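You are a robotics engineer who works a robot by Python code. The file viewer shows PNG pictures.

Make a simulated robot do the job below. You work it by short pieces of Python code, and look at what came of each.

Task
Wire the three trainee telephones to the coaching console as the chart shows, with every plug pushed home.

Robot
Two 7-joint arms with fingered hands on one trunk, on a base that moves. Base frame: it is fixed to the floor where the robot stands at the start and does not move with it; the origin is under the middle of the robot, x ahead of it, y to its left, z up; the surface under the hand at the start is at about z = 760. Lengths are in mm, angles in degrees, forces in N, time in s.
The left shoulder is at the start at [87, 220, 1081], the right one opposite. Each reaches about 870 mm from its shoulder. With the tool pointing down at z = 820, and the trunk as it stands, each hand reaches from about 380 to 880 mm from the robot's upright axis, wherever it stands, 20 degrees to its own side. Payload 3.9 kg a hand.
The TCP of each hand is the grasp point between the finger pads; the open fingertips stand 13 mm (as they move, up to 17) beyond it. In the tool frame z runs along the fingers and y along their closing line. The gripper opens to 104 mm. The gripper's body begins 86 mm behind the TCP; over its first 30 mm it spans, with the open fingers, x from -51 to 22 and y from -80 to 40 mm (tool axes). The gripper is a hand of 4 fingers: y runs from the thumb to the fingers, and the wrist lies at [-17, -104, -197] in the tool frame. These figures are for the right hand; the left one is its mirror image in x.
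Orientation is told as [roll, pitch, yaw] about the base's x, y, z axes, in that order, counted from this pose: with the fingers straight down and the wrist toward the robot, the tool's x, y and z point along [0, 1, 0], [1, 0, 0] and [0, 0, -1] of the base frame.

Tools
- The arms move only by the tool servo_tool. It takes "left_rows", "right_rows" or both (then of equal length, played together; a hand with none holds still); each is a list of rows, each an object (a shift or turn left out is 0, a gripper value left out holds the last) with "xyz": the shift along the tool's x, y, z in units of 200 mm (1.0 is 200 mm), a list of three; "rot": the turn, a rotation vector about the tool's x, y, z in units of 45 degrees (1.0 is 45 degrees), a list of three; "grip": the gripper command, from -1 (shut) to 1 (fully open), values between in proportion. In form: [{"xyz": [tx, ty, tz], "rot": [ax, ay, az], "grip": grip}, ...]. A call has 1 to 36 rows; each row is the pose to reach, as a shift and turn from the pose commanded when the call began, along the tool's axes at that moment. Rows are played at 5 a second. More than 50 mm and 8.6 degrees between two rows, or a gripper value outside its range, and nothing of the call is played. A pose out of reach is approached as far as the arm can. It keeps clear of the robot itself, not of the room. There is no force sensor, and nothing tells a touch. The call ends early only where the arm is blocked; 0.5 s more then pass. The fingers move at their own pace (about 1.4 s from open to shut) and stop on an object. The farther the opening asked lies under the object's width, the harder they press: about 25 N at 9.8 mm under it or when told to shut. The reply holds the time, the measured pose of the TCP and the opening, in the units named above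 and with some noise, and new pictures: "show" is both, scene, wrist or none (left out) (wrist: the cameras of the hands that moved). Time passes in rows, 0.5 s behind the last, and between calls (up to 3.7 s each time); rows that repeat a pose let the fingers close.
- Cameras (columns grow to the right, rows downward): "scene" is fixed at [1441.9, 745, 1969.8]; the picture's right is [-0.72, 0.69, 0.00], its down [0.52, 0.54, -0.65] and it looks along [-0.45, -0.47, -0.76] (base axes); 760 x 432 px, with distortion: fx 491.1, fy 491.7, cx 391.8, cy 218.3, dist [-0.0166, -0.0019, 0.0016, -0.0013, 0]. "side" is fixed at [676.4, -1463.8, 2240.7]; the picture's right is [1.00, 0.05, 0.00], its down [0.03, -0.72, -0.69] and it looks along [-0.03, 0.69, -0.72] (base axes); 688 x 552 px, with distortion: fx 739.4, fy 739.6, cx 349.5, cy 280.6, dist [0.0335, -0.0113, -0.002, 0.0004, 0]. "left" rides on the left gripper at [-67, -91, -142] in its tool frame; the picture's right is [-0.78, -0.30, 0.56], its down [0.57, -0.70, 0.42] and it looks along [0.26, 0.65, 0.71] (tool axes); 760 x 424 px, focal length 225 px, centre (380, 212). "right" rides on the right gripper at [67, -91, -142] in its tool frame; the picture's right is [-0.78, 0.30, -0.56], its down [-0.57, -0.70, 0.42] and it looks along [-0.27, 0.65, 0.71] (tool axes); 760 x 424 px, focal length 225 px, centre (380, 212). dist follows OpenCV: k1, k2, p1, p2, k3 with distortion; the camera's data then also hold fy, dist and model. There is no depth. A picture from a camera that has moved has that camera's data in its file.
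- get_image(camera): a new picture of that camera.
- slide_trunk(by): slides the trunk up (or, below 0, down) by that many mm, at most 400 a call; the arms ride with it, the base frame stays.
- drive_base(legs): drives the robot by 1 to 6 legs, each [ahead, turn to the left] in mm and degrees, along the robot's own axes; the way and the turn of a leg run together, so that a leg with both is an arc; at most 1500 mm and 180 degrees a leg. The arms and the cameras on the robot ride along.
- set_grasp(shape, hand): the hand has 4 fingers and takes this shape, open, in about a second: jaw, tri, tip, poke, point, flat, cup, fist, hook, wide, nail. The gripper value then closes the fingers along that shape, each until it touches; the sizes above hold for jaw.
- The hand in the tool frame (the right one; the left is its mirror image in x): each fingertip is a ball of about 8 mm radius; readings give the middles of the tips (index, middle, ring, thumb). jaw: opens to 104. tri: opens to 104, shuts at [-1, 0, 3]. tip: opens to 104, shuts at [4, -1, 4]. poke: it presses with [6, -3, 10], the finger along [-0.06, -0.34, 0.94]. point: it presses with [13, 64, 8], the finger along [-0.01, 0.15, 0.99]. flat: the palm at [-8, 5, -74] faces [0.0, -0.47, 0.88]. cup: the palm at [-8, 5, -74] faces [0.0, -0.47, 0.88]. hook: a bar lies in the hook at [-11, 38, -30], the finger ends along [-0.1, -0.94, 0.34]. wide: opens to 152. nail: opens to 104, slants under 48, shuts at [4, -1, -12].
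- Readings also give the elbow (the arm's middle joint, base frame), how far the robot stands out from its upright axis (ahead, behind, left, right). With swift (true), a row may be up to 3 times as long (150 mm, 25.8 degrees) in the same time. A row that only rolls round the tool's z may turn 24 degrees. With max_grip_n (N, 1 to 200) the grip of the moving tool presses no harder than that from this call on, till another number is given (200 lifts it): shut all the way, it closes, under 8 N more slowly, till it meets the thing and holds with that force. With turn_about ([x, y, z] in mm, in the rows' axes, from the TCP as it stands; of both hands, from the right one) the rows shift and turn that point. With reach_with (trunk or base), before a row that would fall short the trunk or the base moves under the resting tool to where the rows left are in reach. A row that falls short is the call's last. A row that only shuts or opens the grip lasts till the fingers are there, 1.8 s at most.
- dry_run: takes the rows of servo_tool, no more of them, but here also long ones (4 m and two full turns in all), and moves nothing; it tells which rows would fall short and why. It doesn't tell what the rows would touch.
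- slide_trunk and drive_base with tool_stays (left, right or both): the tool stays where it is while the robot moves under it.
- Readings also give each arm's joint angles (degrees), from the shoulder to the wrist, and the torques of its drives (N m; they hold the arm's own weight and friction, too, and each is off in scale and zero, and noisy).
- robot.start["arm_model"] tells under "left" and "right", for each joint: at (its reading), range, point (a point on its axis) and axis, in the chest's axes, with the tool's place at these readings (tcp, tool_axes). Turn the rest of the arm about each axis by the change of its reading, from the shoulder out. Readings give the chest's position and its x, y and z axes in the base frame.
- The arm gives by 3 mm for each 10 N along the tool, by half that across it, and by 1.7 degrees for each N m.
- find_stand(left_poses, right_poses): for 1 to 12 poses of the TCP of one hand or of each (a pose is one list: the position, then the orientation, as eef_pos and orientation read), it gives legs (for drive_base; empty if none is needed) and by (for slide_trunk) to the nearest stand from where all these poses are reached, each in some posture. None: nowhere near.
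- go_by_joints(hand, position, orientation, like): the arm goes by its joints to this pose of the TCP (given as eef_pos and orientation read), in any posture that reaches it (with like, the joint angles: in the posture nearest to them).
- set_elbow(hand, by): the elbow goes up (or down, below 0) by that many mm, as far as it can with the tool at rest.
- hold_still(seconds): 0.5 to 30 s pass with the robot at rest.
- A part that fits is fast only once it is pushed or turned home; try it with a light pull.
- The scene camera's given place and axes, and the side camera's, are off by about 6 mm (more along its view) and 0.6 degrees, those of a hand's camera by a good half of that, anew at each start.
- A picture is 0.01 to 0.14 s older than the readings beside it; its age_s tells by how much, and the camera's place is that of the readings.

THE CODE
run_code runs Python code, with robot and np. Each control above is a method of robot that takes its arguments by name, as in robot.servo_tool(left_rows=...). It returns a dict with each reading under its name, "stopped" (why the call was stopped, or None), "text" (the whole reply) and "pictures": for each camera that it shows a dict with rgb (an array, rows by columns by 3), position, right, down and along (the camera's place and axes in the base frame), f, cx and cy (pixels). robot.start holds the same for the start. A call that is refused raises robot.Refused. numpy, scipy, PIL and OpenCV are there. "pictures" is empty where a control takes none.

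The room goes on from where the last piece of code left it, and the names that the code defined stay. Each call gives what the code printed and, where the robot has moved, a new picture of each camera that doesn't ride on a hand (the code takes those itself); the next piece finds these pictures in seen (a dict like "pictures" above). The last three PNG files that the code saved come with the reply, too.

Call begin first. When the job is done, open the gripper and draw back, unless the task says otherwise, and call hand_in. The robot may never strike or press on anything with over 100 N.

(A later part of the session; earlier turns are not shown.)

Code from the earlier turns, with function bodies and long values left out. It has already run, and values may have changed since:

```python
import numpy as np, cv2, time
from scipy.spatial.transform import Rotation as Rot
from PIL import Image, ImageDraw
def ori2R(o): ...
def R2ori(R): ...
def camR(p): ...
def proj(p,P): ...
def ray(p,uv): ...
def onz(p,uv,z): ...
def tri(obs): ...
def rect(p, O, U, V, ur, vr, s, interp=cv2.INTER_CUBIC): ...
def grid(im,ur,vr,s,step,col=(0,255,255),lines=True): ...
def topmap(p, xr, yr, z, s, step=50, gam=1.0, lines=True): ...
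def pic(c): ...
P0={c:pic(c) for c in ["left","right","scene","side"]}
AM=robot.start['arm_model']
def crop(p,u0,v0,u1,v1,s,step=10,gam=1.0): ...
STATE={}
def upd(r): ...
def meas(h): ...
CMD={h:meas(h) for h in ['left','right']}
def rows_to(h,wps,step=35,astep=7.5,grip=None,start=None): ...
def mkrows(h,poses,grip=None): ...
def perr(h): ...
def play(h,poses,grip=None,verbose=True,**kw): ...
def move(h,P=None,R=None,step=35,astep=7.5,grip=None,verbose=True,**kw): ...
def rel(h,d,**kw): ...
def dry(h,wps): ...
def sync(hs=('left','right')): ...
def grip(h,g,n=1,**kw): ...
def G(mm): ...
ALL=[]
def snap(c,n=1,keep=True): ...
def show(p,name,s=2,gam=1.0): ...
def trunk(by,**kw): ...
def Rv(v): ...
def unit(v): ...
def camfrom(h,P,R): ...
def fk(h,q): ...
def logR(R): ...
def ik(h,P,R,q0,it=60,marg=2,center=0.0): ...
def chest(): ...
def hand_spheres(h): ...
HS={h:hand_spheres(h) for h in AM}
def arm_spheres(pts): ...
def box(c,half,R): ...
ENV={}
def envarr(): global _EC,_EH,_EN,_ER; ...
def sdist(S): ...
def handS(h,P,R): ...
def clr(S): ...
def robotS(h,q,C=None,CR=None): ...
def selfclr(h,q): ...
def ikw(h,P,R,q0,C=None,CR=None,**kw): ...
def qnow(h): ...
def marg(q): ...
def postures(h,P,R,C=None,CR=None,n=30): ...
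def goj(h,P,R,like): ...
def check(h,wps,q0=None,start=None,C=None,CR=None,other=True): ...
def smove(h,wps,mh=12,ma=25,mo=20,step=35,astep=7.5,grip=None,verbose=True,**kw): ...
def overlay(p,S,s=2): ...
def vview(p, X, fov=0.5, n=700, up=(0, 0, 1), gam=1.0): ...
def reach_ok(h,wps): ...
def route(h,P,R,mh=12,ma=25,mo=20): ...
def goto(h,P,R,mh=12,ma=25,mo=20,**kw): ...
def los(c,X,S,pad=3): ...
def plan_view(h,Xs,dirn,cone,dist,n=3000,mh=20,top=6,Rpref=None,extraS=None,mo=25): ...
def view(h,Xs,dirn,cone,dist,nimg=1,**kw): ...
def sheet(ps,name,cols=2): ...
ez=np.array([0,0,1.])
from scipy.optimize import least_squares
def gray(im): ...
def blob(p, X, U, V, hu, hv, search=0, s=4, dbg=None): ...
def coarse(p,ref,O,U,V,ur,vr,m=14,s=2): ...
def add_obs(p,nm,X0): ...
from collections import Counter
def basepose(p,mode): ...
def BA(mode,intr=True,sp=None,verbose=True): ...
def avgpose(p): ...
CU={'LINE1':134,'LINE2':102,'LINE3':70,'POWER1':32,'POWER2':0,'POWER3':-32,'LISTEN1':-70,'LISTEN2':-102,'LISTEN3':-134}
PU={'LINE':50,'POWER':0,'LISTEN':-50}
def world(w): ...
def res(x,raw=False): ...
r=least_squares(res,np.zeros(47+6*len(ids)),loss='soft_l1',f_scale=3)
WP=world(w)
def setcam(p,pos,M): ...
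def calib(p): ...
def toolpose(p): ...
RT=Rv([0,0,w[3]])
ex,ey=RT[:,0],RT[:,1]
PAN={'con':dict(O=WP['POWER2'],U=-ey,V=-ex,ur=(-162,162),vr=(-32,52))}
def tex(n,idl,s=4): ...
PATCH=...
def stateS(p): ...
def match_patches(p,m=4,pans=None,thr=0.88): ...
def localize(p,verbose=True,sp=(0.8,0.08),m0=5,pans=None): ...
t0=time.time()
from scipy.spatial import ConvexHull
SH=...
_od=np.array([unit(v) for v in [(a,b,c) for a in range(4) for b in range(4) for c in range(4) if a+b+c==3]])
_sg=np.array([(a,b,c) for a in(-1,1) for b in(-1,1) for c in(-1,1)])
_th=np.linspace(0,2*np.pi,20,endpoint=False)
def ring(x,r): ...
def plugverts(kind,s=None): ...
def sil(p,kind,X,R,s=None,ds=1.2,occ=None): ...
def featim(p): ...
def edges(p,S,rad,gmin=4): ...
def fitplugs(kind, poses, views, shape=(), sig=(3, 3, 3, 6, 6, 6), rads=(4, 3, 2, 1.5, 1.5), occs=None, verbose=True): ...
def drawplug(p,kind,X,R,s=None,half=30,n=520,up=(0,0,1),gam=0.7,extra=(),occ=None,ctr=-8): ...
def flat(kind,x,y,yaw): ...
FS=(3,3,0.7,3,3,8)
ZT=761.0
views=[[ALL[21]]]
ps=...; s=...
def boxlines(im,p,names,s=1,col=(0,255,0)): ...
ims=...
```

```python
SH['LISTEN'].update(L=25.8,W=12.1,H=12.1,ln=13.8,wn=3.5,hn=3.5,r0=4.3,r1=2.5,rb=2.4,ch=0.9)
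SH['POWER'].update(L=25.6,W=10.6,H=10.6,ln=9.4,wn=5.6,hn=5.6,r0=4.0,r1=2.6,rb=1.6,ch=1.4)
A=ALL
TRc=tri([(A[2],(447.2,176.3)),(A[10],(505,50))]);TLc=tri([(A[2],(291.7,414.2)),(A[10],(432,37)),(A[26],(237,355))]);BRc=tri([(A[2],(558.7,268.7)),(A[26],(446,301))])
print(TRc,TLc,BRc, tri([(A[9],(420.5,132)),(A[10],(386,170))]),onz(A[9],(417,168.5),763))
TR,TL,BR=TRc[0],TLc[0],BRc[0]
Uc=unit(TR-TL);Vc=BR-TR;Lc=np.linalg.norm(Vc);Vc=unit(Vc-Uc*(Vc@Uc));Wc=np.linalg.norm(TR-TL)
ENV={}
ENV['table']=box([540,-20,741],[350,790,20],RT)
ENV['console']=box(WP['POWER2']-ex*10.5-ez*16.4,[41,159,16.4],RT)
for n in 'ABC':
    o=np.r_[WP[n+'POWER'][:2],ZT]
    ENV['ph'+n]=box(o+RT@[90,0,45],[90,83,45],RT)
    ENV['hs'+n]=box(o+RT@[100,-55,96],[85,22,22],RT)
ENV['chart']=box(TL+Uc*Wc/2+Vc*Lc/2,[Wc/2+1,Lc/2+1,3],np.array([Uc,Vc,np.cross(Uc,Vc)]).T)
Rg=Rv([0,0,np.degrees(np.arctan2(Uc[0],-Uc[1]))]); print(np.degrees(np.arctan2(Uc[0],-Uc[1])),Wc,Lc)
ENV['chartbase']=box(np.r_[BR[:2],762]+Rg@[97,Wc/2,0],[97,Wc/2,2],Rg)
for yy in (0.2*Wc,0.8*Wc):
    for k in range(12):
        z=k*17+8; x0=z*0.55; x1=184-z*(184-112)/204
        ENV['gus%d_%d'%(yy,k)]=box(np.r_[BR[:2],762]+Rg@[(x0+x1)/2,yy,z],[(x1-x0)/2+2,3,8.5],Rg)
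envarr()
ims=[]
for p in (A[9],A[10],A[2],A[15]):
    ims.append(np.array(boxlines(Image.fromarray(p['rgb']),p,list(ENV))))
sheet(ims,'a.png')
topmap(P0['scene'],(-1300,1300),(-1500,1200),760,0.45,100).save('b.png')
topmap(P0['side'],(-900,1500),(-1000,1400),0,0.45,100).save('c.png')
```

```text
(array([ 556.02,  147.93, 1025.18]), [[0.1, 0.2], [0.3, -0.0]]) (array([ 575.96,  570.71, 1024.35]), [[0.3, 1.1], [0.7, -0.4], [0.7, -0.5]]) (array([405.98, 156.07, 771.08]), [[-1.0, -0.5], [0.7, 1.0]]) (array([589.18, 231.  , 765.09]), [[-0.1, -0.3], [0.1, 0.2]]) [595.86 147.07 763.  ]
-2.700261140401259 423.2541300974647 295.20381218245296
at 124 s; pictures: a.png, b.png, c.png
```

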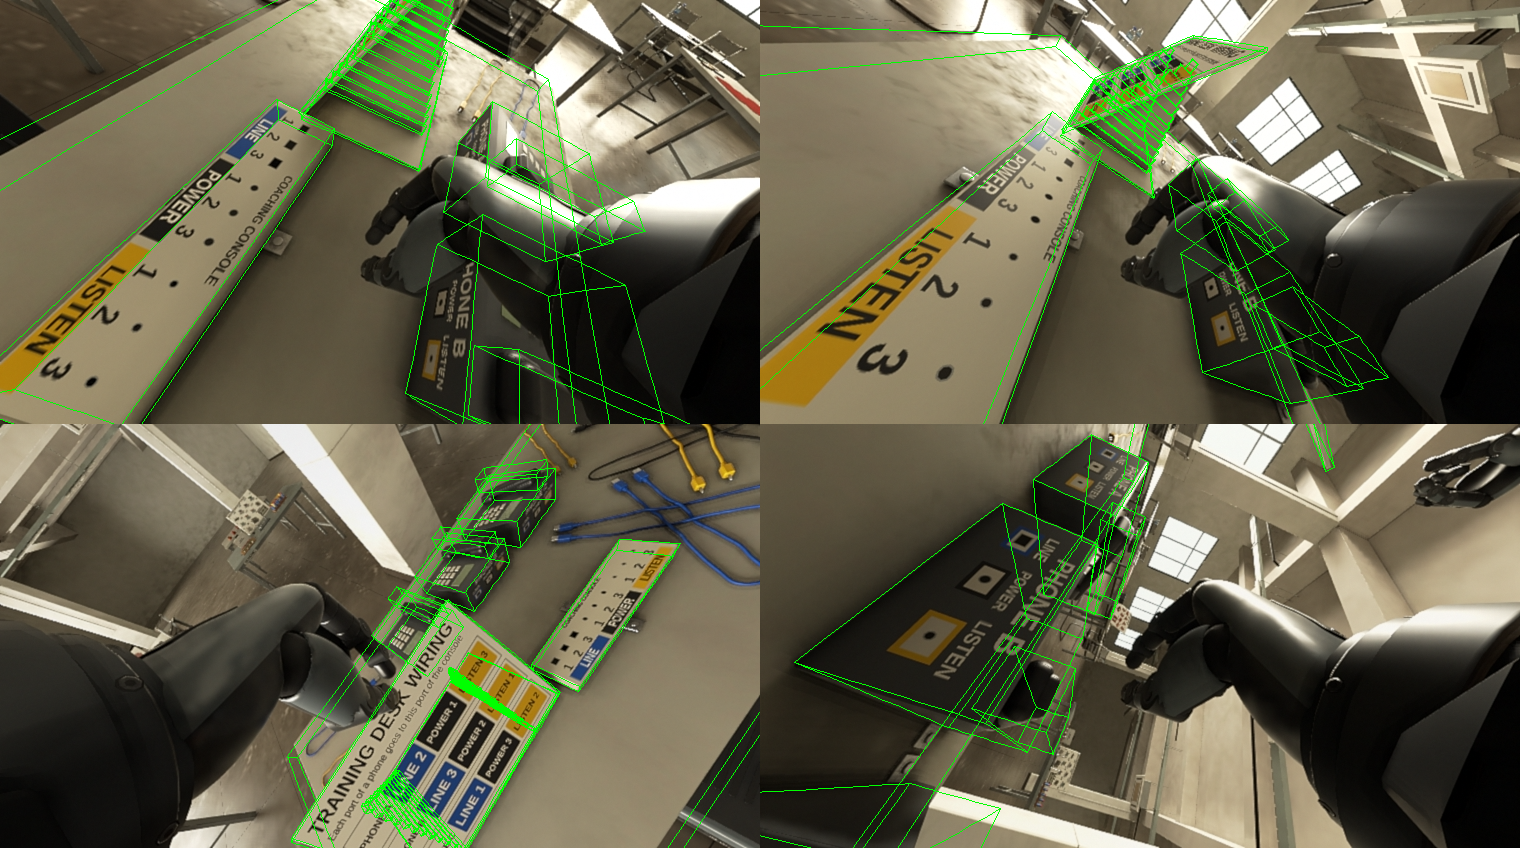

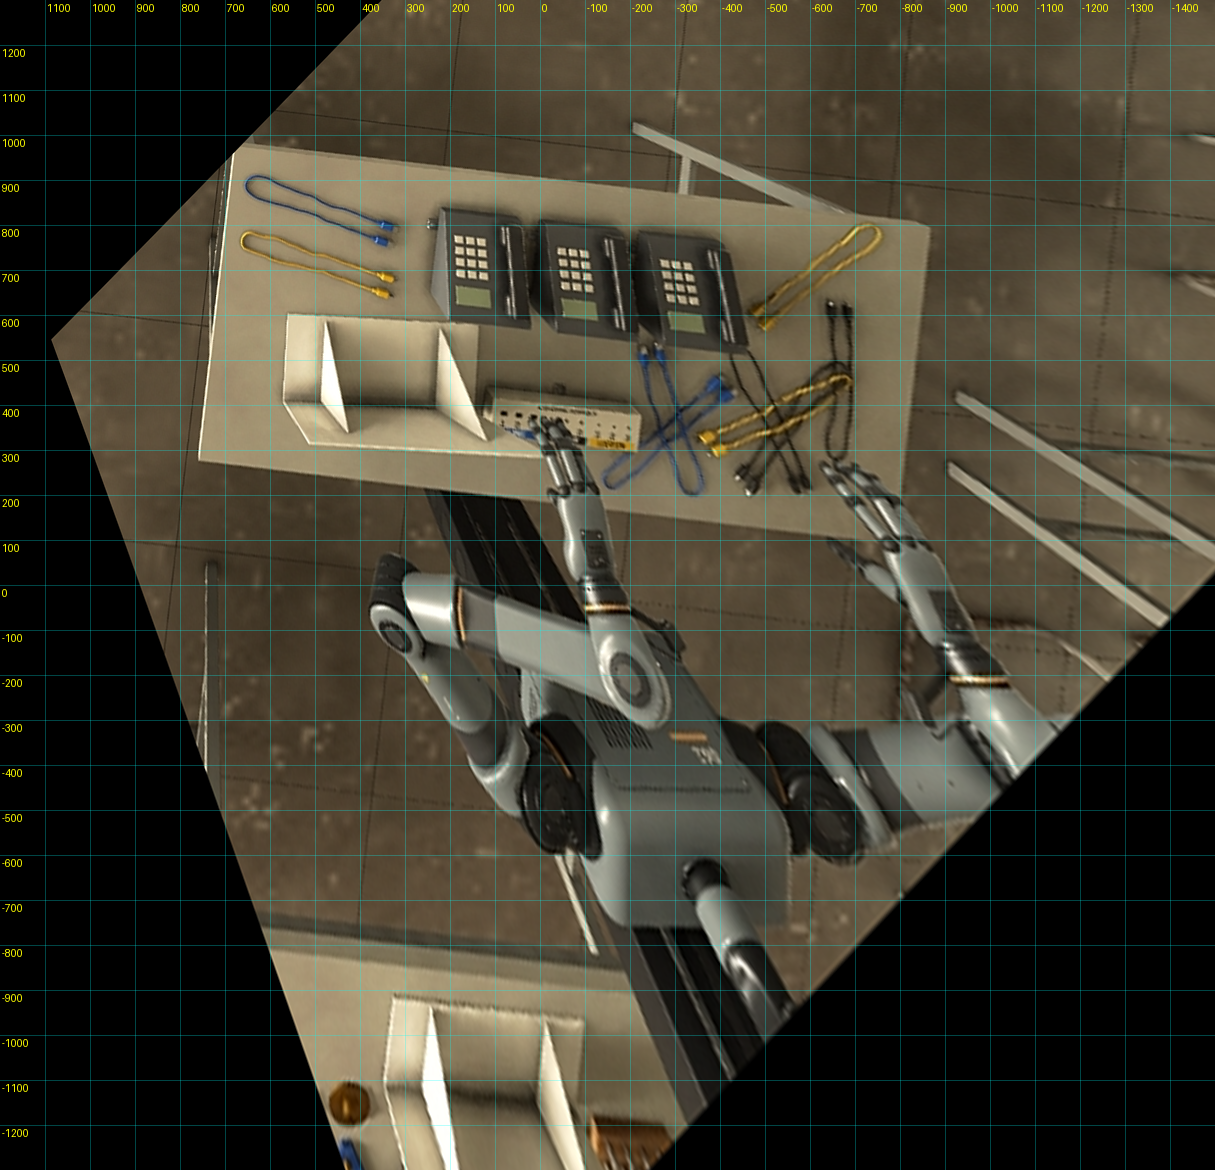

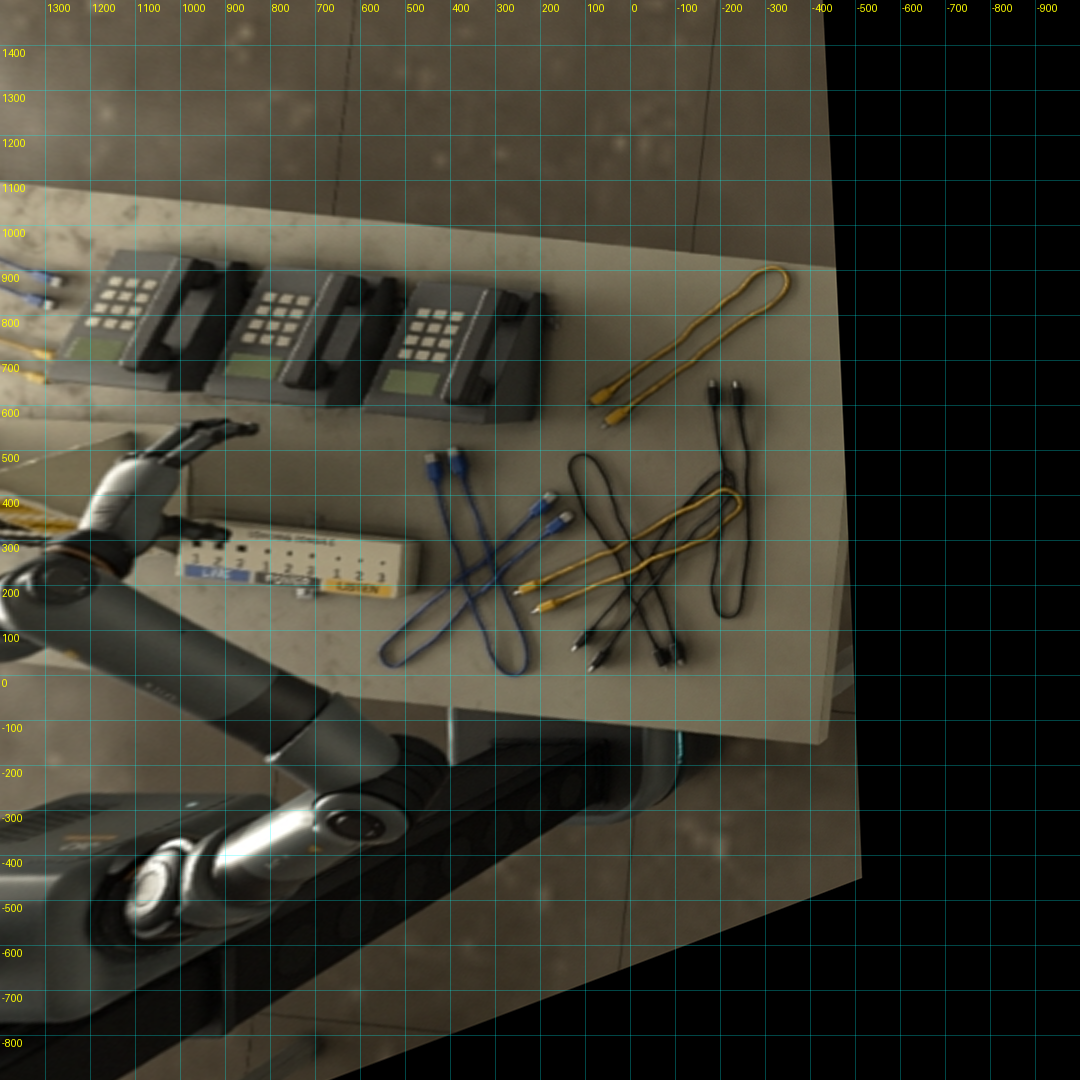

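```python
TIPS={'right':(np.array([8.0,13.0,3.8]),np.array([0.1,-14.5,2.9])),'left':(np.array([-8.2,13.0,3.6]),np.array([-0.1,-14.5,2.8]))}
def inhand(h,th,g=16,dz=2.0):
    I,T=TIPS[h]; c=unit(I-T); m=(I+T)/2; u=unit(np.cross(c,ez)); zz=np.cross(u,c)
    if h=='left': u=-u
    t=np.radians(th); a=np.cos(t)*u+np.sin(t)*zz; d=-np.sin(t)*u+np.cos(t)*zz
    Rp=np.array([a,np.cross(-d,a),-d]).T
    return m-Rp@[-g,0,dz],Rp
def tool_for(X,Rp,ih):
    R=Rp@ih[1].T; return X-R@ih[0],R
def portpose(n,roll=0):
    # plug pose when home. phones: roll about the axis, 0 = as it lay. console: plug's top faces the robot, turned by roll about z
    if n[0] in 'ABC' and n[1:] in PU: return WP[n].copy(),RT@Rv([roll,0,0])
    a=-ez; z=Rv([0,0,roll])@(-ex); return WP[n].copy(),np.array([a,np.cross(z,a),z]).T
def stand(x,y,hd,z): return np.array([x,y,z],float),Rv([0,0,hd])
QS=[np.array(q,float) for q in ([50,70,-50,110,60,-60,20],[30,50,-50,110,-30,-60,80],[20,50,-20,90,-90,50,140],[50,70,-50,110,-110,70,-130],[60,60,-60,90,110,-60,-60],[20,50,-20,90,0,30,0],[30,50,-40,90,0,-60,-100],[30,50,-40,90,0,60,100])]
def best(h,P,R,C=None,CR=None,qs=QS):
    b=None
    for q0 in qs:
        q,e=ikw(h,P,R,q0,C,CR,marg=12,it=40)
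        if e<1:
            ca=clr(robotS(h,q,C,CR)[len(HS[h]):])[0]; sc=min(marg(q),30,ca/3,selfclr(h,q)/2)
            if b is None or sc>b[0]: b=(round(sc),q,ca)
    return b
for h in ('left','right'):
    for th in (10,20,35):
        ih=inhand(h,th)
        print(h,th,'pick',clr(handS(h,*tool_for(*flat('LINE',300,-400,0),ih))[[i for i in range(len(HS[h])) if i not in (0,8)]]),[(n,clr(handS(h,*tool_for(*portpose(n),ih)))) for n in ('ALINE','APOWER','ALISTEN','BLINE','BPOWER','LINE1')])
t0=time.time()
for st in [(0,0,0,1222),(-100,0,0,1222),(-50,-200,0,1222),(-50,-350,0,1222),(-50,-350,15,1222),(-50,-350,0,1350),(-50,-500,20,1300)]:
    C,CR=stand(*st); row=[]
    for h,n,th,roll in [('left','ALINE',10,0),('left','BLINE',20,0),('left','CLINE',20,0),('left','CLISTEN',20,0),('left','LINE1',35,0),('left','POWER2',35,45),('left','LISTEN3',35,45),('right','LINE1',35,0),('right','POWER2',35,45),('right','LISTEN3',35,45),('right','CLINE',20,0)]:
        b=best(h,*tool_for(*portpose(n,roll),inhand(h,th)),C,CR); row.append((h[0],n,None if b is None else b[0]))
    print(st,row)
print(time.time()-t0)
```

```text
left 10 pick (5.1, 0, 'table') [('ALINE', (5.3, 12, 'phA')), ('APOWER', (5.4, 12, 'phA')), ('ALISTEN', (5.4, 12, 'phA')), ('BLINE', (5.4, 12, 'phB')), ('BPOWER', (5.4, 12, 'phB')), ('LINE1', (-40.5, 37, 'table'))]
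left 20 pick (4.6, 0, 'table') [('ALINE', (-11.0, 35, 'chart')), ('APOWER', (8.0, 0, 'phA')), ('ALISTEN', (8.1, 0, 'phA')), ('BLINE', (8.0, 0, 'phB')), ('BPOWER', (8.0, 0, 'phB')), ('LINE1', (-10.3, 37, 'table'))]
left 35 pick (3.0, 19, 'table') [('ALINE', (-29.0, 35, 'chart')), ('APOWER', (7.9, 0, 'phA')), ('ALISTEN', (7.9, 0, 'phA')), ('BLINE', (7.9, 0, 'phB')), ('BPOWER', (7.9, 0, 'phB')), ('LINE1', (7.9, 0, 'console'))]
right 10 pick (5.4, 0, 'table') [('ALINE', (5.5, 12, 'phA')), ('APOWER', (5.5, 12, 'phA')), ('ALISTEN', (5.5, 12, 'phA')), ('BLINE', (5.5, 12, 'phB')), ('BPOWER', (5.5, 12, 'phB')), ('LINE1', (-40.1, 37, 'table'))]
right 20 pick (4.9, 0, 'table') [('ALINE', (-11.1, 35, 'chart')), ('APOWER', (-13.6, 35, 'chart')), ('ALISTEN', (-16.1, 35, 'chart')), ('BLINE', (-12.2, 35, 'chart')), ('BPOWER', (7.9, 0, 'phB')), ('LINE1', (-10.0, 37, 'table'))]
right 35 pick (3.3, 19, 'table') [('ALINE', (-40.0, 35, 'chart')), ('APOWER', (-42.5, 35, 'chart')), ('ALISTEN', (-45.0, 35, 'chart')), ('BLINE', (-30.8, 35, 'chart')), ('BPOWER', (7.9, 0, 'phB')), ('LINE1', (7.9, 0, 'console'))]
(0, 0, 0, 1222) [('l', 'ALINE', -10), ('l', 'BLINE', 12), ('l', 'CLINE', None), ('l', 'CLISTEN', None), ('l', 'LINE1', 30), ('l', 'POWER2', 19), ('l', 'LISTEN3', 16), ('r', 'LINE1', 30), ('r', 'POWER2', 30), ('r', 'LISTEN3', 30), ('r', 'CLINE', 13)]
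(-100, 0, 0, 1222) [('l', 'ALINE', None), ('l', 'BLINE', None), ('l', 'CLINE', None), ('l', 'CLISTEN', None), ('l', 'LINE1', 30), ('l', 'POWER2', 30), ('l', 'LISTEN3', 19), ('r', 'LINE1', 30), ('r', 'POWER2', 30), ('r', 'LISTEN3', 30), ('r', 'CLINE', 22)]
(-50, -200, 0, 1222) [('l', 'ALINE', 0), ('l', 'BLINE', 22), ('l', 'CLINE', None), ('l', 'CLISTEN', None), ('l', 'LINE1', 30), ('l', 'POWER2', 30), ('l', 'LISTEN3', 30), ('r', 'LINE1', None), ('r', 'POWER2', 30), ('r', 'LISTEN3', 30), ('r', 'CLINE', None)]
(-50, -350, 0, 1222) [('l', 'ALINE', None), ('l', 'BLINE', 30), ('l', 'CLINE', 18), ('l', 'CLISTEN', 13), ('l', 'LINE1', 30), ('l', 'POWER2', 30), ('l', 'LISTEN3', 30), ('r', 'LINE1', None), ('r', 'POWER2', 24), ('r', 'LISTEN3', 30), ('r', 'CLINE', None)]
(-50, -350, 15, 1222) [('l', 'ALINE', None), ('l', 'BLINE', 30), ('l', 'CLINE', 12), ('l', 'CLISTEN', None), ('l', 'LINE1', 30), ('l', 'POWER2', 30), ('l', 'LISTEN3', 30), ('r', 'LINE1', None), ('r', 'POWER2', 30), ('r', 'LISTEN3', 30), ('r', 'CLINE', None)]
(-50, -350, 0, 1350) [('l', 'ALINE', None), ('l', 'BLINE', 25), ('l', 'CLINE', None), ('l', 'CLISTEN', None), ('l', 'LINE1', 30), ('l', 'POWER2', 30), ('l', 'LISTEN3', 30), ('r', 'LINE1', None), ('r', 'POWER2', None), ('r', 'LISTEN3', 30), ('r', 'CLINE', None)]
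(-50, -500, 20, 1300) [('l', 'ALINE', None), ('l', 'BLINE', None), ('l', 'CLINE', None), ('l', 'CLISTEN', None), ('l', 'LINE1', None), ('l', 'POWER2', 30), ('l', 'LISTEN3', 30), ('r', 'LINE1', None), ('r', 'POWER2', None), ('r', 'LISTEN3', 30), ('r', 'CLINE', None)]
9.198058366775513
at 124 s; pictures: none, as the robot has not moved
```

```python
tasks=[('left','ALINE',10,0),('left','APOWER',15,0),('left','ALISTEN',20,0),('left','BLINE',20,0),('left','BLISTEN',20,0),('left','CLINE',25,0),('left','CLISTEN',25,0),('left','LINE1',35,0),('left','LINE3',35,0),('left','POWER2',35,45),('right','LINE1',35,0),('right','LINE3',35,0),('right','POWER2',35,45),('right','LISTEN3',35,45),('right','CLINE',20,0),('right','CPOWER',20,40),('right','BPOWER',20,40)]
print([t[0][0]+t[1] for t in tasks])
for st in [(x,y,hd,z) for x,y,hd in [(0,-100,0),(0,-200,0),(60,-200,0),(0,-300,0),(60,-300,0),(60,-400,0),(30,-300,-15),(30,-200,-15),(60,-400,20)] for z in (1150,1270)]:
    C,CR=stand(*st); row=[]
    for h,n,th,roll in tasks:
        b=best(h,*tool_for(*portpose(n,roll),inhand(h,th)),C,CR); row.append('  .' if b is None else '%3d'%b[0])
    print('%-24s'%str(st),' '.join(row))
```

```text
['lALINE', 'lAPOWER', 'lALISTEN', 'lBLINE', 'lBLISTEN', 'lCLINE', 'lCLISTEN', 'lLINE1', 'lLINE3', 'lPOWER2', 'rLINE1', 'rLINE3', 'rPOWER2', 'rLISTEN3', 'rCLINE', 'rCPOWER', 'rBPOWER']
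(0, -100, 0, 1150)        -4  10  15  13  15   .   .  27  22  16  30  30  30  30  17  30  30
(0, -100, 0, 1270)        -4  10  21  17  12   .   .  30  30  13  29  30  30  30  13  30  30
(0, -200, 0, 1150)         3   8  14  13  13  15   .  30  29  14  16  28  30  30  14  30  29
(0, -200, 0, 1270)         1  12  25  23  16  12   .  30  30  20   .  22  30  30   .  30   .
(60, -200, 0, 1150)       -3  12  14  15  18  18  14  27  19 -11  14   4  30  25  15  30  30
(60, -200, 0, 1270)       -6  10  23  16  12  13   .  30  29 -10   .   4  30  30  14  30  25
(0, -300, 0, 1150)         4  15  21  19  14  14  16  30  30  15   .   .  30  30   .  30   .
(0, -300, 0, 1270)         2  16  27  27  22  14  12  30  30  30   .   .  30  30   .  30   .
(60, -300, 0, 1150)        6  11  18  13  16  18  19  26  26  12   .   .  30  30  12  30  13
(60, -300, 0, 1270)        5  12  28  23  15  15  15  30  30  29   .   .  30  30   .  30   .
(60, -400, 0, 1150)        7  19  26  24  13  14  18  30  28  15   .   .  23  30   .  30   .
(60, -400, 0, 1270)        4  18  29  30  22  15  16  30  30  30   .   .  13  30   .  30   .
(30, -300, -15, 1150)      7  12  19  21  13  16  22  27  28   .   .   .  27  30   .  30   .
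(30, -300, -15, 1270)      6  16  28  22  16  18  20  26  30  30   .   .  20  30   .  24   .
(30, -200, -15, 1150)      6  14  12  13  13  21  16  28  22   .   .   7  30  30   .  30   .
(30, -200, -15, 1270)      5  12  23  17  13  18  14  30  30  -1   .   .  30  30   .  30   .
(60, -400, 20, 1150)       3  17  28  19  12  12  14  30  30  22   .   .  30  28  16  30  22
(60, -400, 20, 1270)       .  14  29  30  25  21  12  30  30  30   .   .  30  30   .  30   .
at 124 s; pictures: none, as the robot has not moved
```

```python
trunk(40)
goto('right',[500,-300,1150],ori2R([0,0,20]))
print(STATE['left_elbow'],STATE['right_elbow'],STATE['stands out'],STATE['robot x, y, heading'],[robotS(h,qnow(h))[:,2].min() for h in AM])
def drive(legs,**kw):
    r=upd(robot.drive_base(legs=legs,**kw)); sync(); print('drive',r['stopped'],r['robot x, y, heading'],r['chest position']); return r
r=drive([[0,-85],[320,0],[0,79]])
print(r['text'][:300])
```

```text
trunk None [1.0, -0.6, 1266.4]
{'hand': (225.2, 0, 'hsC'), 'arm': (429.7, 9, 'hsC'), 'marg': 2, 'ikerr': np.float64(19.1), 'other': 339, 'self': 263, 'q': array([-64., 110.,  62., 104., -65.,  46., 170.])}
every row is in reach
Traceback (most recent call last):
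  File "code30", line 3, in <module>
    goto('right',[500,-300,1150],ori2R([0,0,20]))
    ~~~~^^^^^^^^^^^^^^^^^^^^^^^^^^^^^^^^^^^^^^^^^
  File "code15", line 18, in goto
    if w is None: print(check(h,[(np.array(P,float),R)])); dry(h,[(np.array(P,float),R)]); raise RuntimeError('no route')
                                                                                           ^^^^^^^^^^^^^^^^^^^^^^^^^^^^^^
RuntimeError: no route
at 125 s; pictures: scene, side
```

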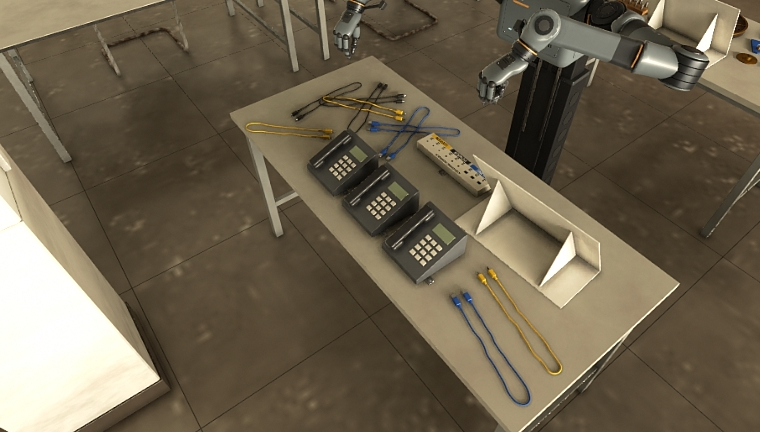

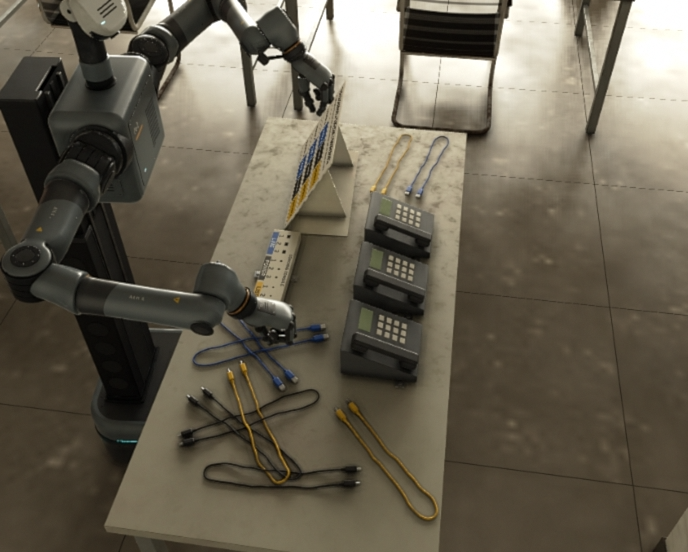

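```python
def checkj(h,q1,q0=None,n=25):
    q0=qnow(h) if q0 is None else q0; o='left' if h=='right' else 'right'; So=robotS(o,qnow(o)); w=(1e9,);wo=1e9;ws=1e9
    for t in np.linspace(0,1,n):
        q=q0+(q1-q0)*t; S=robotS(h,q); w=min(w,clr(S)); ws=min(ws,selfclr(h,q))
        wo=min(wo,(np.linalg.norm(S[:,None,:3]-So[None,:,:3],axis=2)-S[:,None,3]-So[None,:,3]).min())
    return w,round(wo),round(ws)
def sgoj(h,P,R,q0,m=40):
    q,e=ikw(h,P,R,q0); c=checkj(h,q); print('sgoj',q,e,c)
    if e>1 or c[0][0]<m or c[1]<m: raise RuntimeError('sgoj clearance')
    goj(h,P,R,q)
sgoj('right',[520,-330,1150],ori2R([0,0,20]),[50,80,-40,115,86,-60,20])
print(STATE['left_elbow'],STATE['right_elbow'],STATE['stands out'],STATE['robot x, y, heading'],[robotS(h,qnow(h))[:,2].min() for h in AM])
def drive(legs,**kw):
    r=upd(robot.drive_base(legs=legs,**kw)); sync(); print('drive',r['stopped'],r['robot x, y, heading'],r['chest position']); return r
r=drive([[0,-85],[320,0],[0,79]])
print(STATE['left_eef_pos'],STATE['right_eef_pos'],STATE['chest axes'])
```

```text
sgoj [ 34.26 113.58 -30.74 127.38  99.97 -44.42  17.96] 0.10914190240190236 ((221.4, 0, 'hsC'), 368, 268)
goj right None [ 0.3 -0.1  0. ] [ 0.22 -0.03 -0.1 ] [30.9, 113.8, -27.3, 126.9, 100.6, -44.2, 17.7]
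[219.6, 473.5, 1312.6] [92.9, -489.9, 1382.3] [571.0, 235.0, 539.0, 568.0] [2.0, 1.1, 0.1] [np.float64(1189.3530200418893), np.float64(1147.2423074614028)]
drive None [27.4, -317.1, -5.8] [28.3, -316.6, 1266.3]
[561.7, -221.9, 1191.5] [509.0, -699.6, 1149.8] [[0.9944, -0.1054, -0.0002], [0.1054, 0.9944, 0.0004], [0.0001, -0.0004, 1.0]]
at 138 s; pictures: scene, side
```

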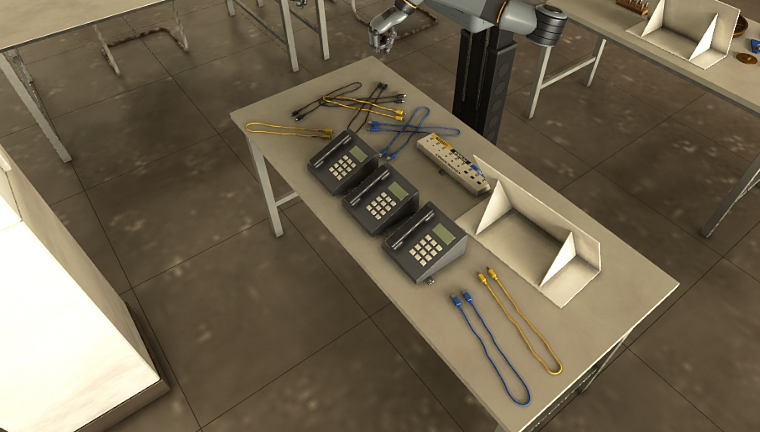

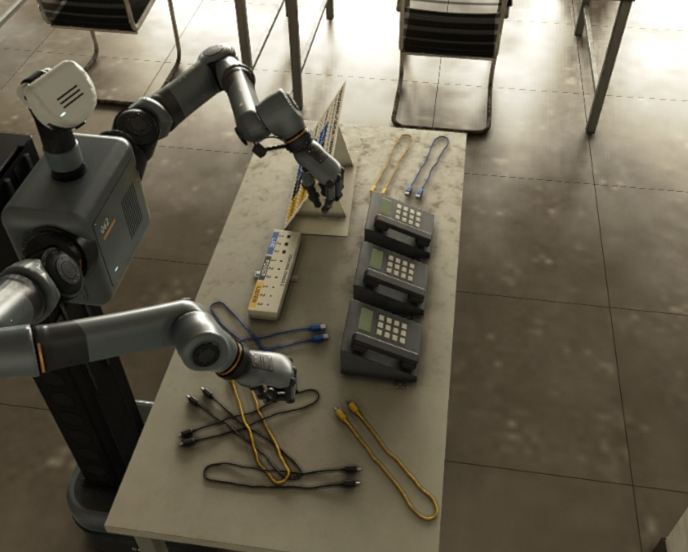

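```python
def lst(h,P,R):
    seen_=[]
    for m,ca,sc,q in postures(h,P,R,n=25):
        key=(np.sign(q[5]),np.round(q[4]/90),np.round(q[6]/90))
        if key not in seen_ and len(seen_)<4: seen_.append(key); print('   ',round(m),ca,round(sc),q.round())
for nm,pose,th in [('pick',flat('LINE',543,-208,10),20),('CLINE',portpose('CLINE'),20),('ALINE',portpose('ALINE'),10),('LINE1',portpose('LINE1'),35),('pick35',flat('LINE',553,-245,17),35),('pickB2',flat('LINE',488,-378,-46),35)]:
    print(nm); lst('left',*tool_for(*pose,inhand('left',th)))
print(qnow('left'))
```

```text
pick
    28 121.1 209 [  77.   26. -119.   92.   78.  -81. -142.]
    20 119.9 198 [  60.   29.  -90.   71. -122.   95.   11.]
    14 120.0 186 [  51.   29.  -76.   72. -135.  101.    7.]
    2 126.1 33 [  16.    6.  -43.   77.  -10. -113.  170.]
CLINE
    34 115.4 212 [  77.   28. -108.   67. -111.   81.   -2.]
    18 111.9 198 [  55.   31.  -74.   71. -140.   97.  -12.]
    10 115.5 216 [  76.   31. -113.   89.   66.  -83. -162.]
    2 110.6 77 [ 23.  10. -24.  81. 162. 107. -46.]
ALINE
    3 11.0 215 [  79.   21.  144.   63.   46.   24. -110.]
    26 6.1 131 [  30.   14.   51.   63.  138.   70. -108.]
    43 4.3 143 [ 27.  20.  20.  48. -27. -72.  98.]
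    3 -2.6 256 [  74.   55. -144.   43.  -71.   43.  -60.]
LINE1
    50 134.9 303 [  1.  91. -79.  94.  49.  61. -49.]
    47 133.3 300 [-19.  86. -53.  91.  39.  57. -43.]
    36 115.0 157 [-30.  29.  20.  74. -58.  71.  10.]
    26 110.2 84 [ -19.   11.   47.   96.   93.  -89. -144.]
pick35
    24 122.1 180 [  68.   16. -103.   61. -117.   91.   31.]
    22 121.9 183 [  67.   19. -110.   82.   65.  -93. -129.]
    10 122.5 157 [  51.   20.  -92.   80.   45. -105. -137.]
    8 123.0 144 [  45.   18.  -68.   66. -155.  107.   17.]
pickB2
    25 149.0 123 [  80.   11. -119.   89. -139.   76.   19.]
    14 141.9 123 [  62.   23. -118.  101.   19.  -86. -158.]
    19 127.1 18 [  8.  16. -68.  91. -29. -83. 153.]
    5 128.1 41 [ 12.  19. -55. 101. 159.  85. -42.]
[ 63.6  83.2 -44.4 133.7  76.6 -71.5  49.8]
at 138 s; pictures: none, as the robot has not moved
```

```python
for g in (22,14.6,11):
    grip('left',G(g),2); print(g,STATE['left_finger_gap'],STATE['left_fingertips'])
grip('left',G(24),2)
ih=inhand('left',20); P,R=tool_for(*flat('LINE',543,-208,10),ih)
sgoj('left',P+[0,0,260],R,[70,40,-100,90,-115,85,5])
smove('left',(P+[0,0,70],R))
def look(h,n=1,**kw):
    upd(robot.hold_still(seconds=0.5)); return localize(snap(h,n),**kw)
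p1=look('left'); show(p1,'a.png')
```

```text
22 22.2 [[-7.8, 18.2, 4.6], [10.5, -3.9, -45.3], [30.0, -6.6, -54.5], [0.3, -18.9, 2.2]]
14.6 15.7 [[-8.2, 13.8, 4.0], [10.5, -3.9, -45.3], [30.0, -6.6, -54.5], [-0.1, -15.7, 2.9]]
11 12.1 [[-8.2, 10.8, 4.0], [10.5, -3.9, -45.3], [30.0, -6.6, -54.5], [-0.1, -12.1, 1.9]]
sgoj [ 88.13  49.64 -88.86  98.6  -96.57 110.25  13.96] 0.0012797214048043894 ((180.5, 8, 'hsC'), 160, 223)
goj left None [ 1.62  0.59 -0.61] [0.07 0.09 0.01] [94.2, 49.2, -96.0, 98.0, -92.0, 105.8, 13.9]
left at [521.6, -213.6, 840.3] [-19.6, 4.0, 116.0] err [-0.78 -1.41  0.09] [0.07 0.09 0.01] q [80.1, 33.3, -107.1, 81.1, -101.0, 89.2, 17.2] gap 19.6
   clr (69.2, 0, 'table') (166.4, 9, 'hsC') now arm (167.4, 9, 'hsC')
loc 28 left {'con': 16, 'C': 3} out 1 med 0.12 d [-0.25  0.86  1.02 -0.1   0.12 -0.  ]
at 154 s; pictures: scene, side, a.png
```

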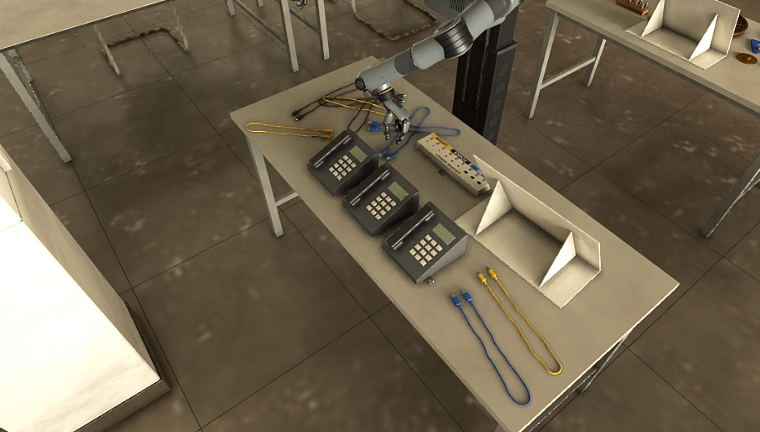

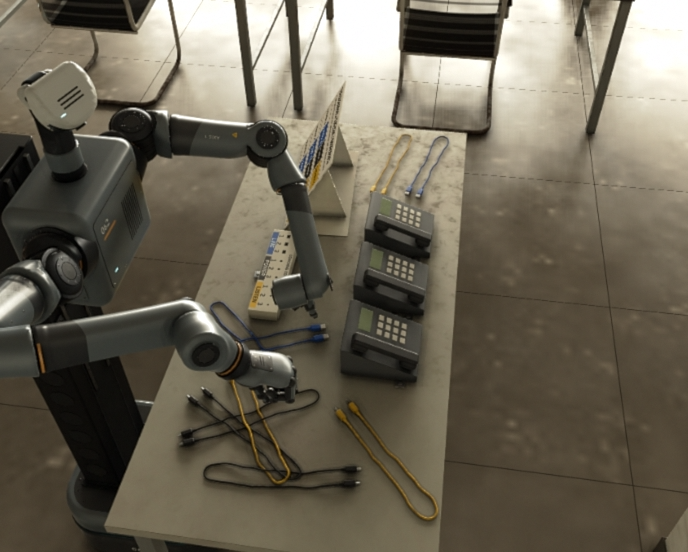

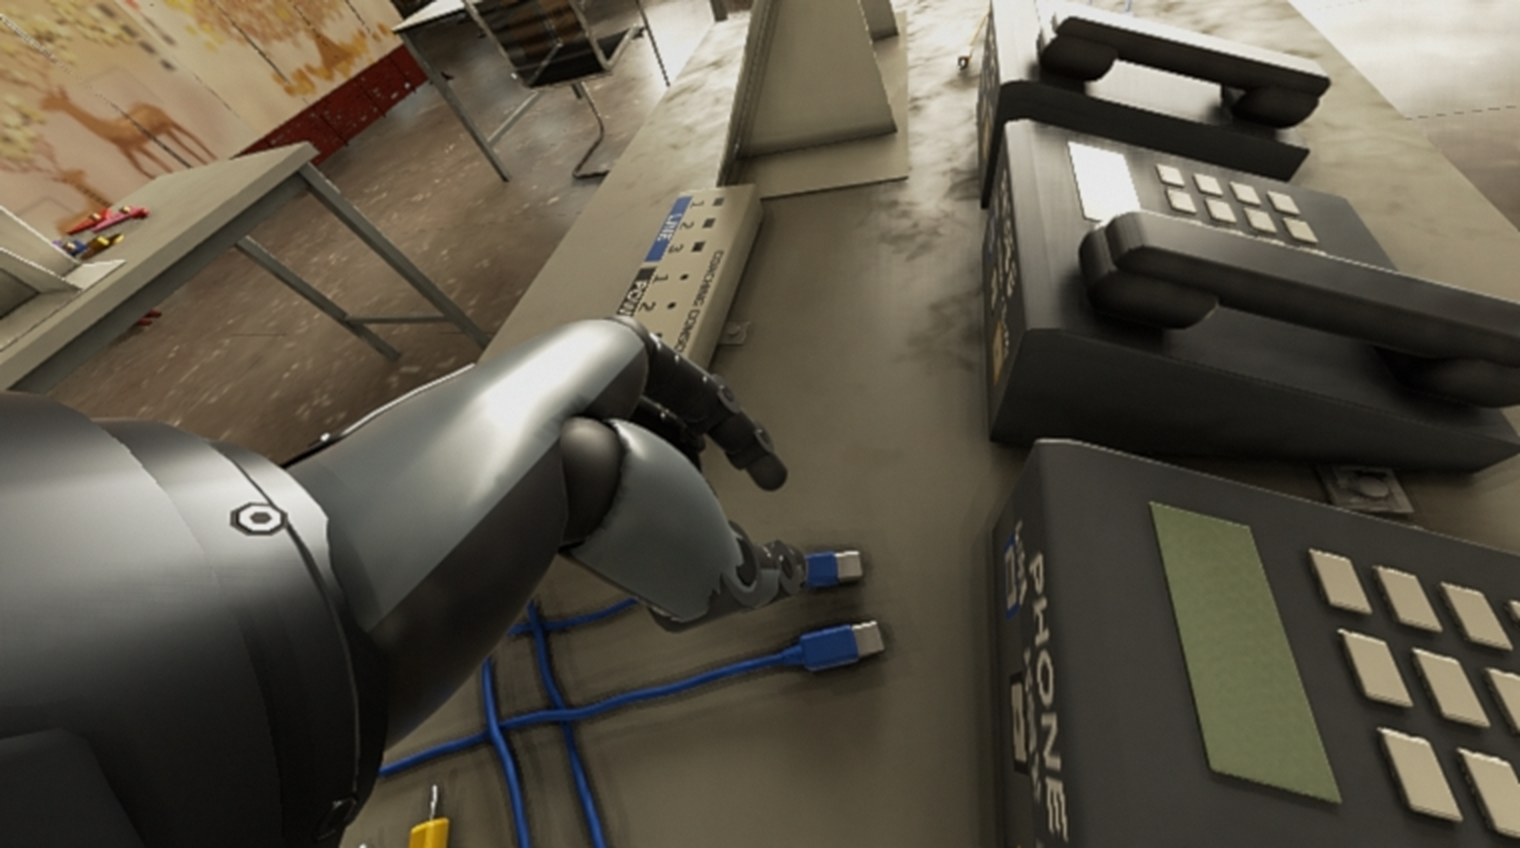

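```python
def occS(p):
    S=stateS(p); st=p['state']; ex_=[]
    for h in AM:
        if 'shape' in st.get(h+'_shape','shape'): pass
        if h==p['cam']: P,R=toolpose(p)
        else: P,R=np.array(st[h+'_eef_pos']),ori2R(st[h+'_orientation'])
        ft=np.array(st[h+'_fingertips']); sg=-1 if h=='left' else 1
        for t,o in ((ft[0],[(0,0,0),(1*sg,6,-6),(1*sg,12,-13)]),(ft[3],[(0,0,0),(0,-5,-8),(0,-9,-16)])):
            for k,d in enumerate(o): ex_.append(np.r_[P+R@(t+d),8 if k==0 else 9])
    return np.r_[S,np.array(ex_)]
def fit1(kind,pose,views,sig,**kw):
    ps,s=fitplugs(kind,[pose],[views],sig=sig,occs=[occS(p) for p in views],**kw); return ps[0]
def showfit(kind,pose,views,name='a.png',n=500,**kw):
    sheet([drawplug(p,kind,*pose,n=n,occ=occS(p),**kw) for p in views],name,min(3,len(views)))
def eul(R): return Rot.from_matrix(R).as_euler('xyz',degrees=True)
X=fit1('LINE',flat('LINE',543,-210,10),[p1,ALL[27],ALL[14]],FS); print(X[0],eul(X[1]))
PL=X
grip('left',G(30),2); print(STATE['left_finger_gap'])
P,R=tool_for(*PL,ih)
pr=view('right',[PL[0]],[-0.7,-0.7,0.45],15,(170,220),Rpref=ori2R([0,-30,30]),extraS=handS('left',P,R)[[3,4,5,6,7,11,12,13,14]+list(range(15,39))])
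if pr is not None: localize(pr); show(pr,'b.png')
showfit('LINE',PL,[p1,ALL[27],ALL[14]])
```

```text
fit LINE [(28, 41, 58), (27, 64, 80), (14, 102, 127)] dx [ 0.07 -0.11  0.23 -4.05 -0.44 -1.12] sd [0.12 0.09 0.07 0.99 0.34 0.41] {}
[ 543.12 -210.33  766.98] [-4.04 -0.48  8.9 ]
25.1
view 29 right [ 561.76 -305.91  812.13] [ -6.46 -53.5   30.87] cam [ 379.3 -316.6  819.5] [20.4, 24.7, -64.4, 68.7, -113.0, -36.8, 148.2]
loc 29 right {'A': 16, 'B': 27, 'C': 17} out 2 med 0.11 d [-0.38  0.33 -0.53  0.06 -0.02 -0.05]
at 164 s; pictures: scene, side, b.png, a.png
```

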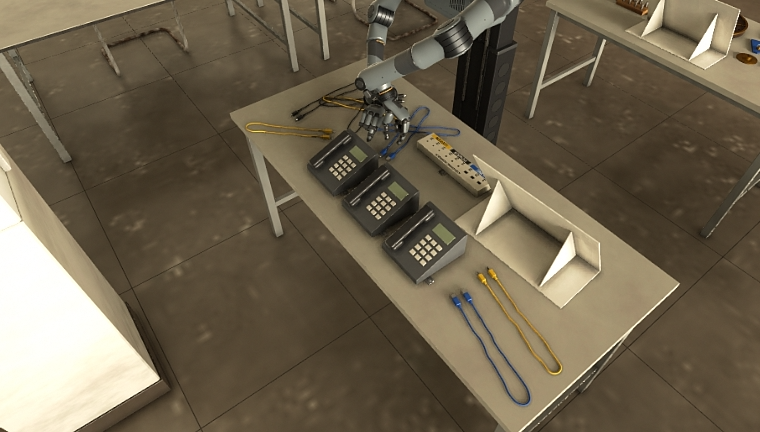

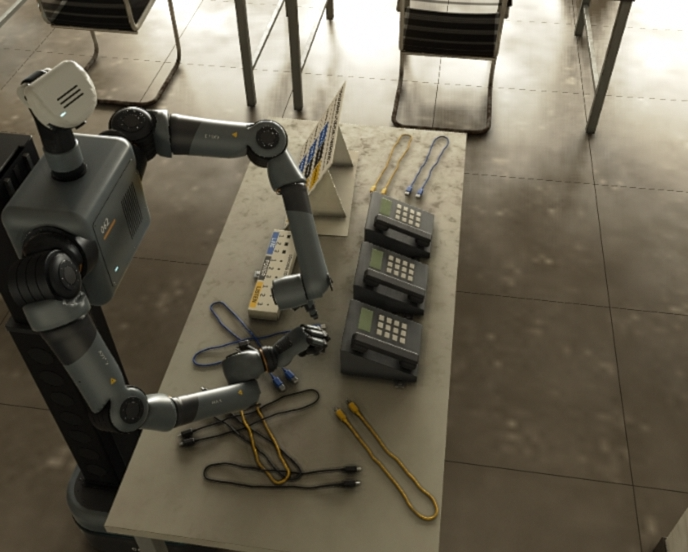

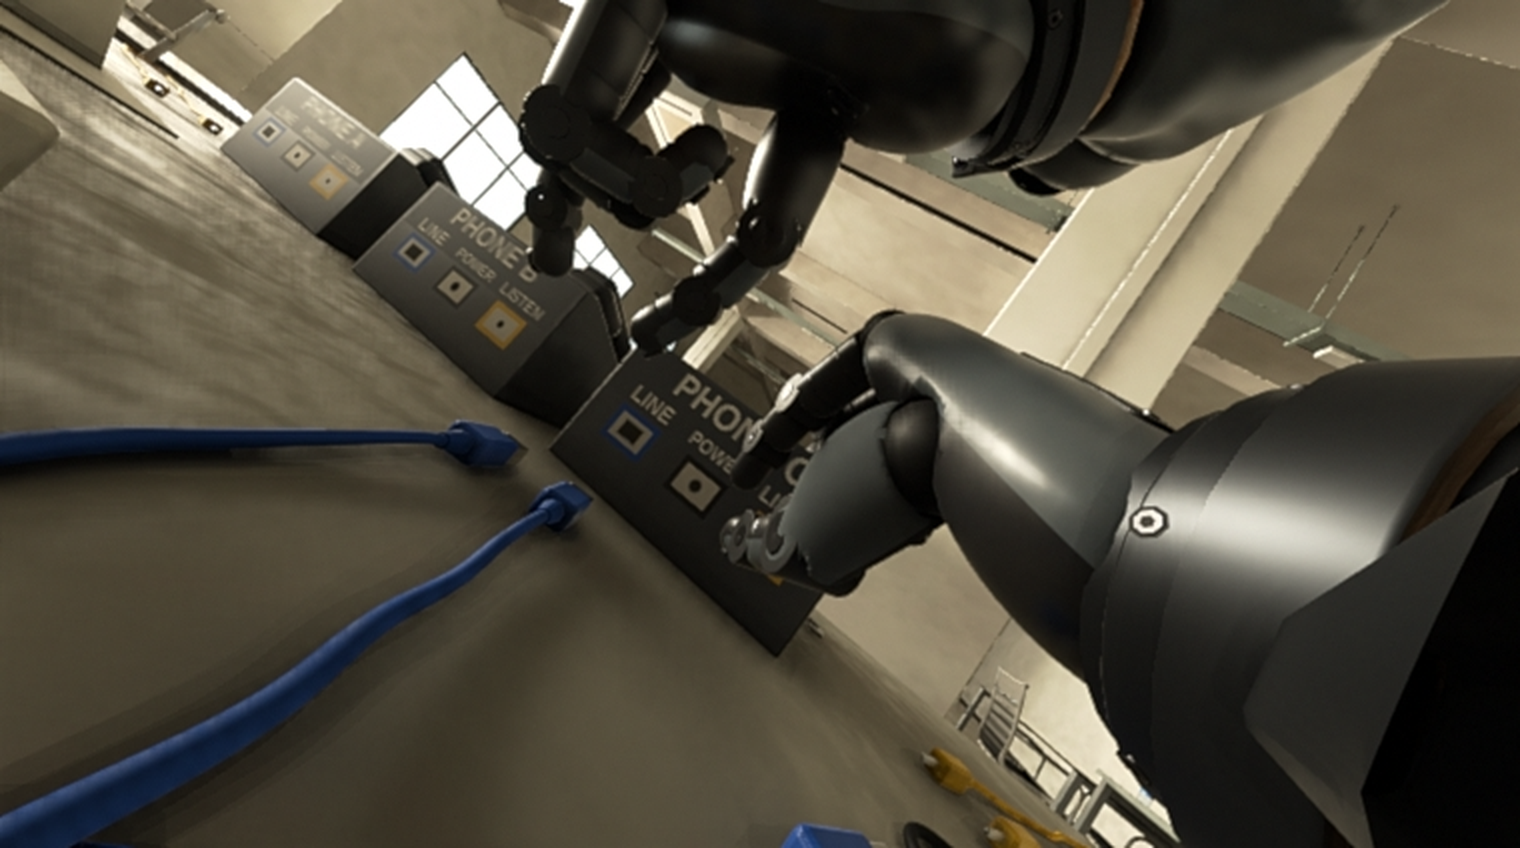

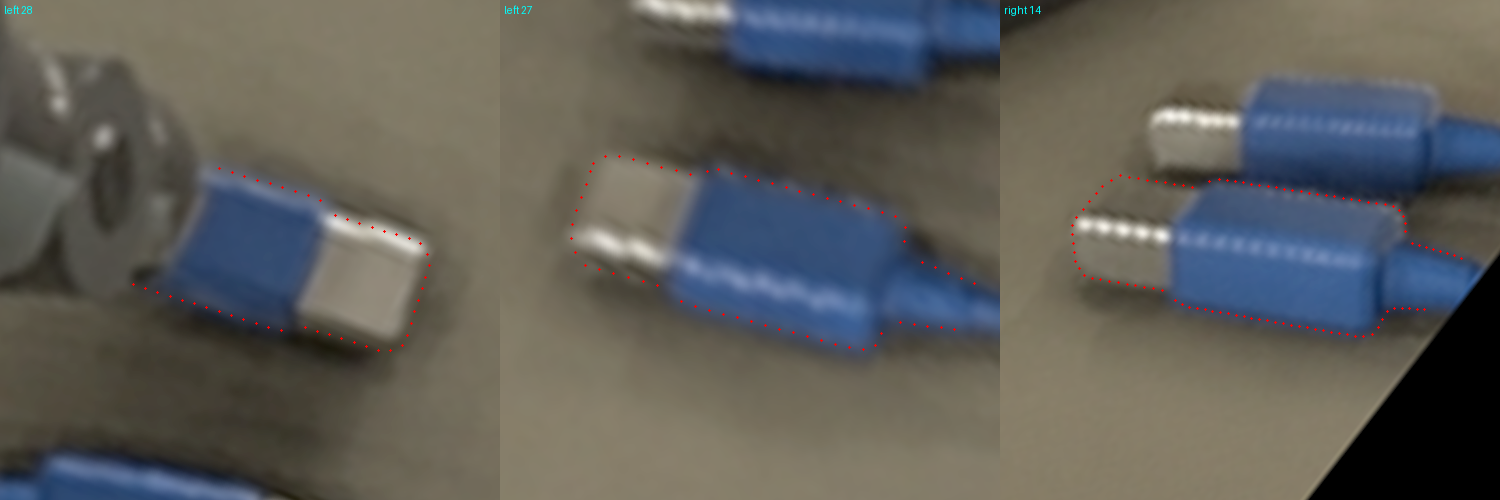

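```python
PL=flat('LINE',543.1,-210.3,8.9); ih=inhand('left',20,16,2.8); P,R=tool_for(*PL,ih)
print(check('left',[(P,R)]))
rel('right',[-15,-45,5])
print(check('left',[(P,R)]))
smove('left',(P+[0,0,12],R),mh=3,mo=10,step=15)
pl=look('left');pr=look('right')
def tipsW(p):
    P,R=toolpose(p); return [P+R@np.array(t) for t in np.array(p['state'][p['cam']+'_fingertips'])[[0,3]]]
print(toolpose(pl)[0]-CMD['left'][0],[PL[1].T@(t-PL[0]) for t in tipsW(pl)])
showfit('LINE',PL,[pl,pr],n=700,half=45,extra=tipsW(pl),gam=0.55)
```

```text
{'hand': (0.0, 0, 'table'), 'arm': (122.4, 9, 'hsC'), 'marg': 27, 'ikerr': np.float64(0.0), 'other': -10, 'self': 205, 'q': array([  73.,   26., -109.,   69., -105.,   84.,   15.])}
right at [547.0, -350.2, 817.9] [-6.9, -53.4, 31.1] err [0.24 0.71 0.77] [-0.28 -0.05 -0.12] q [18.6, 33.1, -64.9, 75.7, -112.5, -37.4, 150.2] gap 12.7
{'hand': (0.0, 0, 'table'), 'arm': (122.5, 9, 'hsC'), 'marg': 27, 'ikerr': np.float64(0.0), 'other': 5, 'self': 205, 'q': array([  73.,   26., -109.,   69., -105.,   84.,   15.])}
left at [522.7, -214.9, 783.8] [-19.6, 4.0, 114.8] err [ 0.29 -0.81  0.79] [ 0.07  0.09 -0.09] q [74.3, 27.2, -109.1, 71.7, -104.2, 84.8, 15.3] gap 25.2
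   clr (12.0, 0, 'table') (129.5, 9, 'hsC') now arm (130.2, 9, 'hsC')
loc 30 left {'con': 19, 'C': 17} out 1 med 0.16 d [ 1.21 -0.29 -0.56 -0.2   0.36 -0.08]
loc 31 right {'A': 9, 'C': 27} out 2 med 0.07 d [ 0.3   0.32 -0.19  0.06 -0.12 -0.09]
[-0.03  1.48  0.77] [array([-17.31,  24.68,  14.36]), array([-14.07, -21.9 ,  16.15])]
at 167 s; pictures: scene, side, a.png
```

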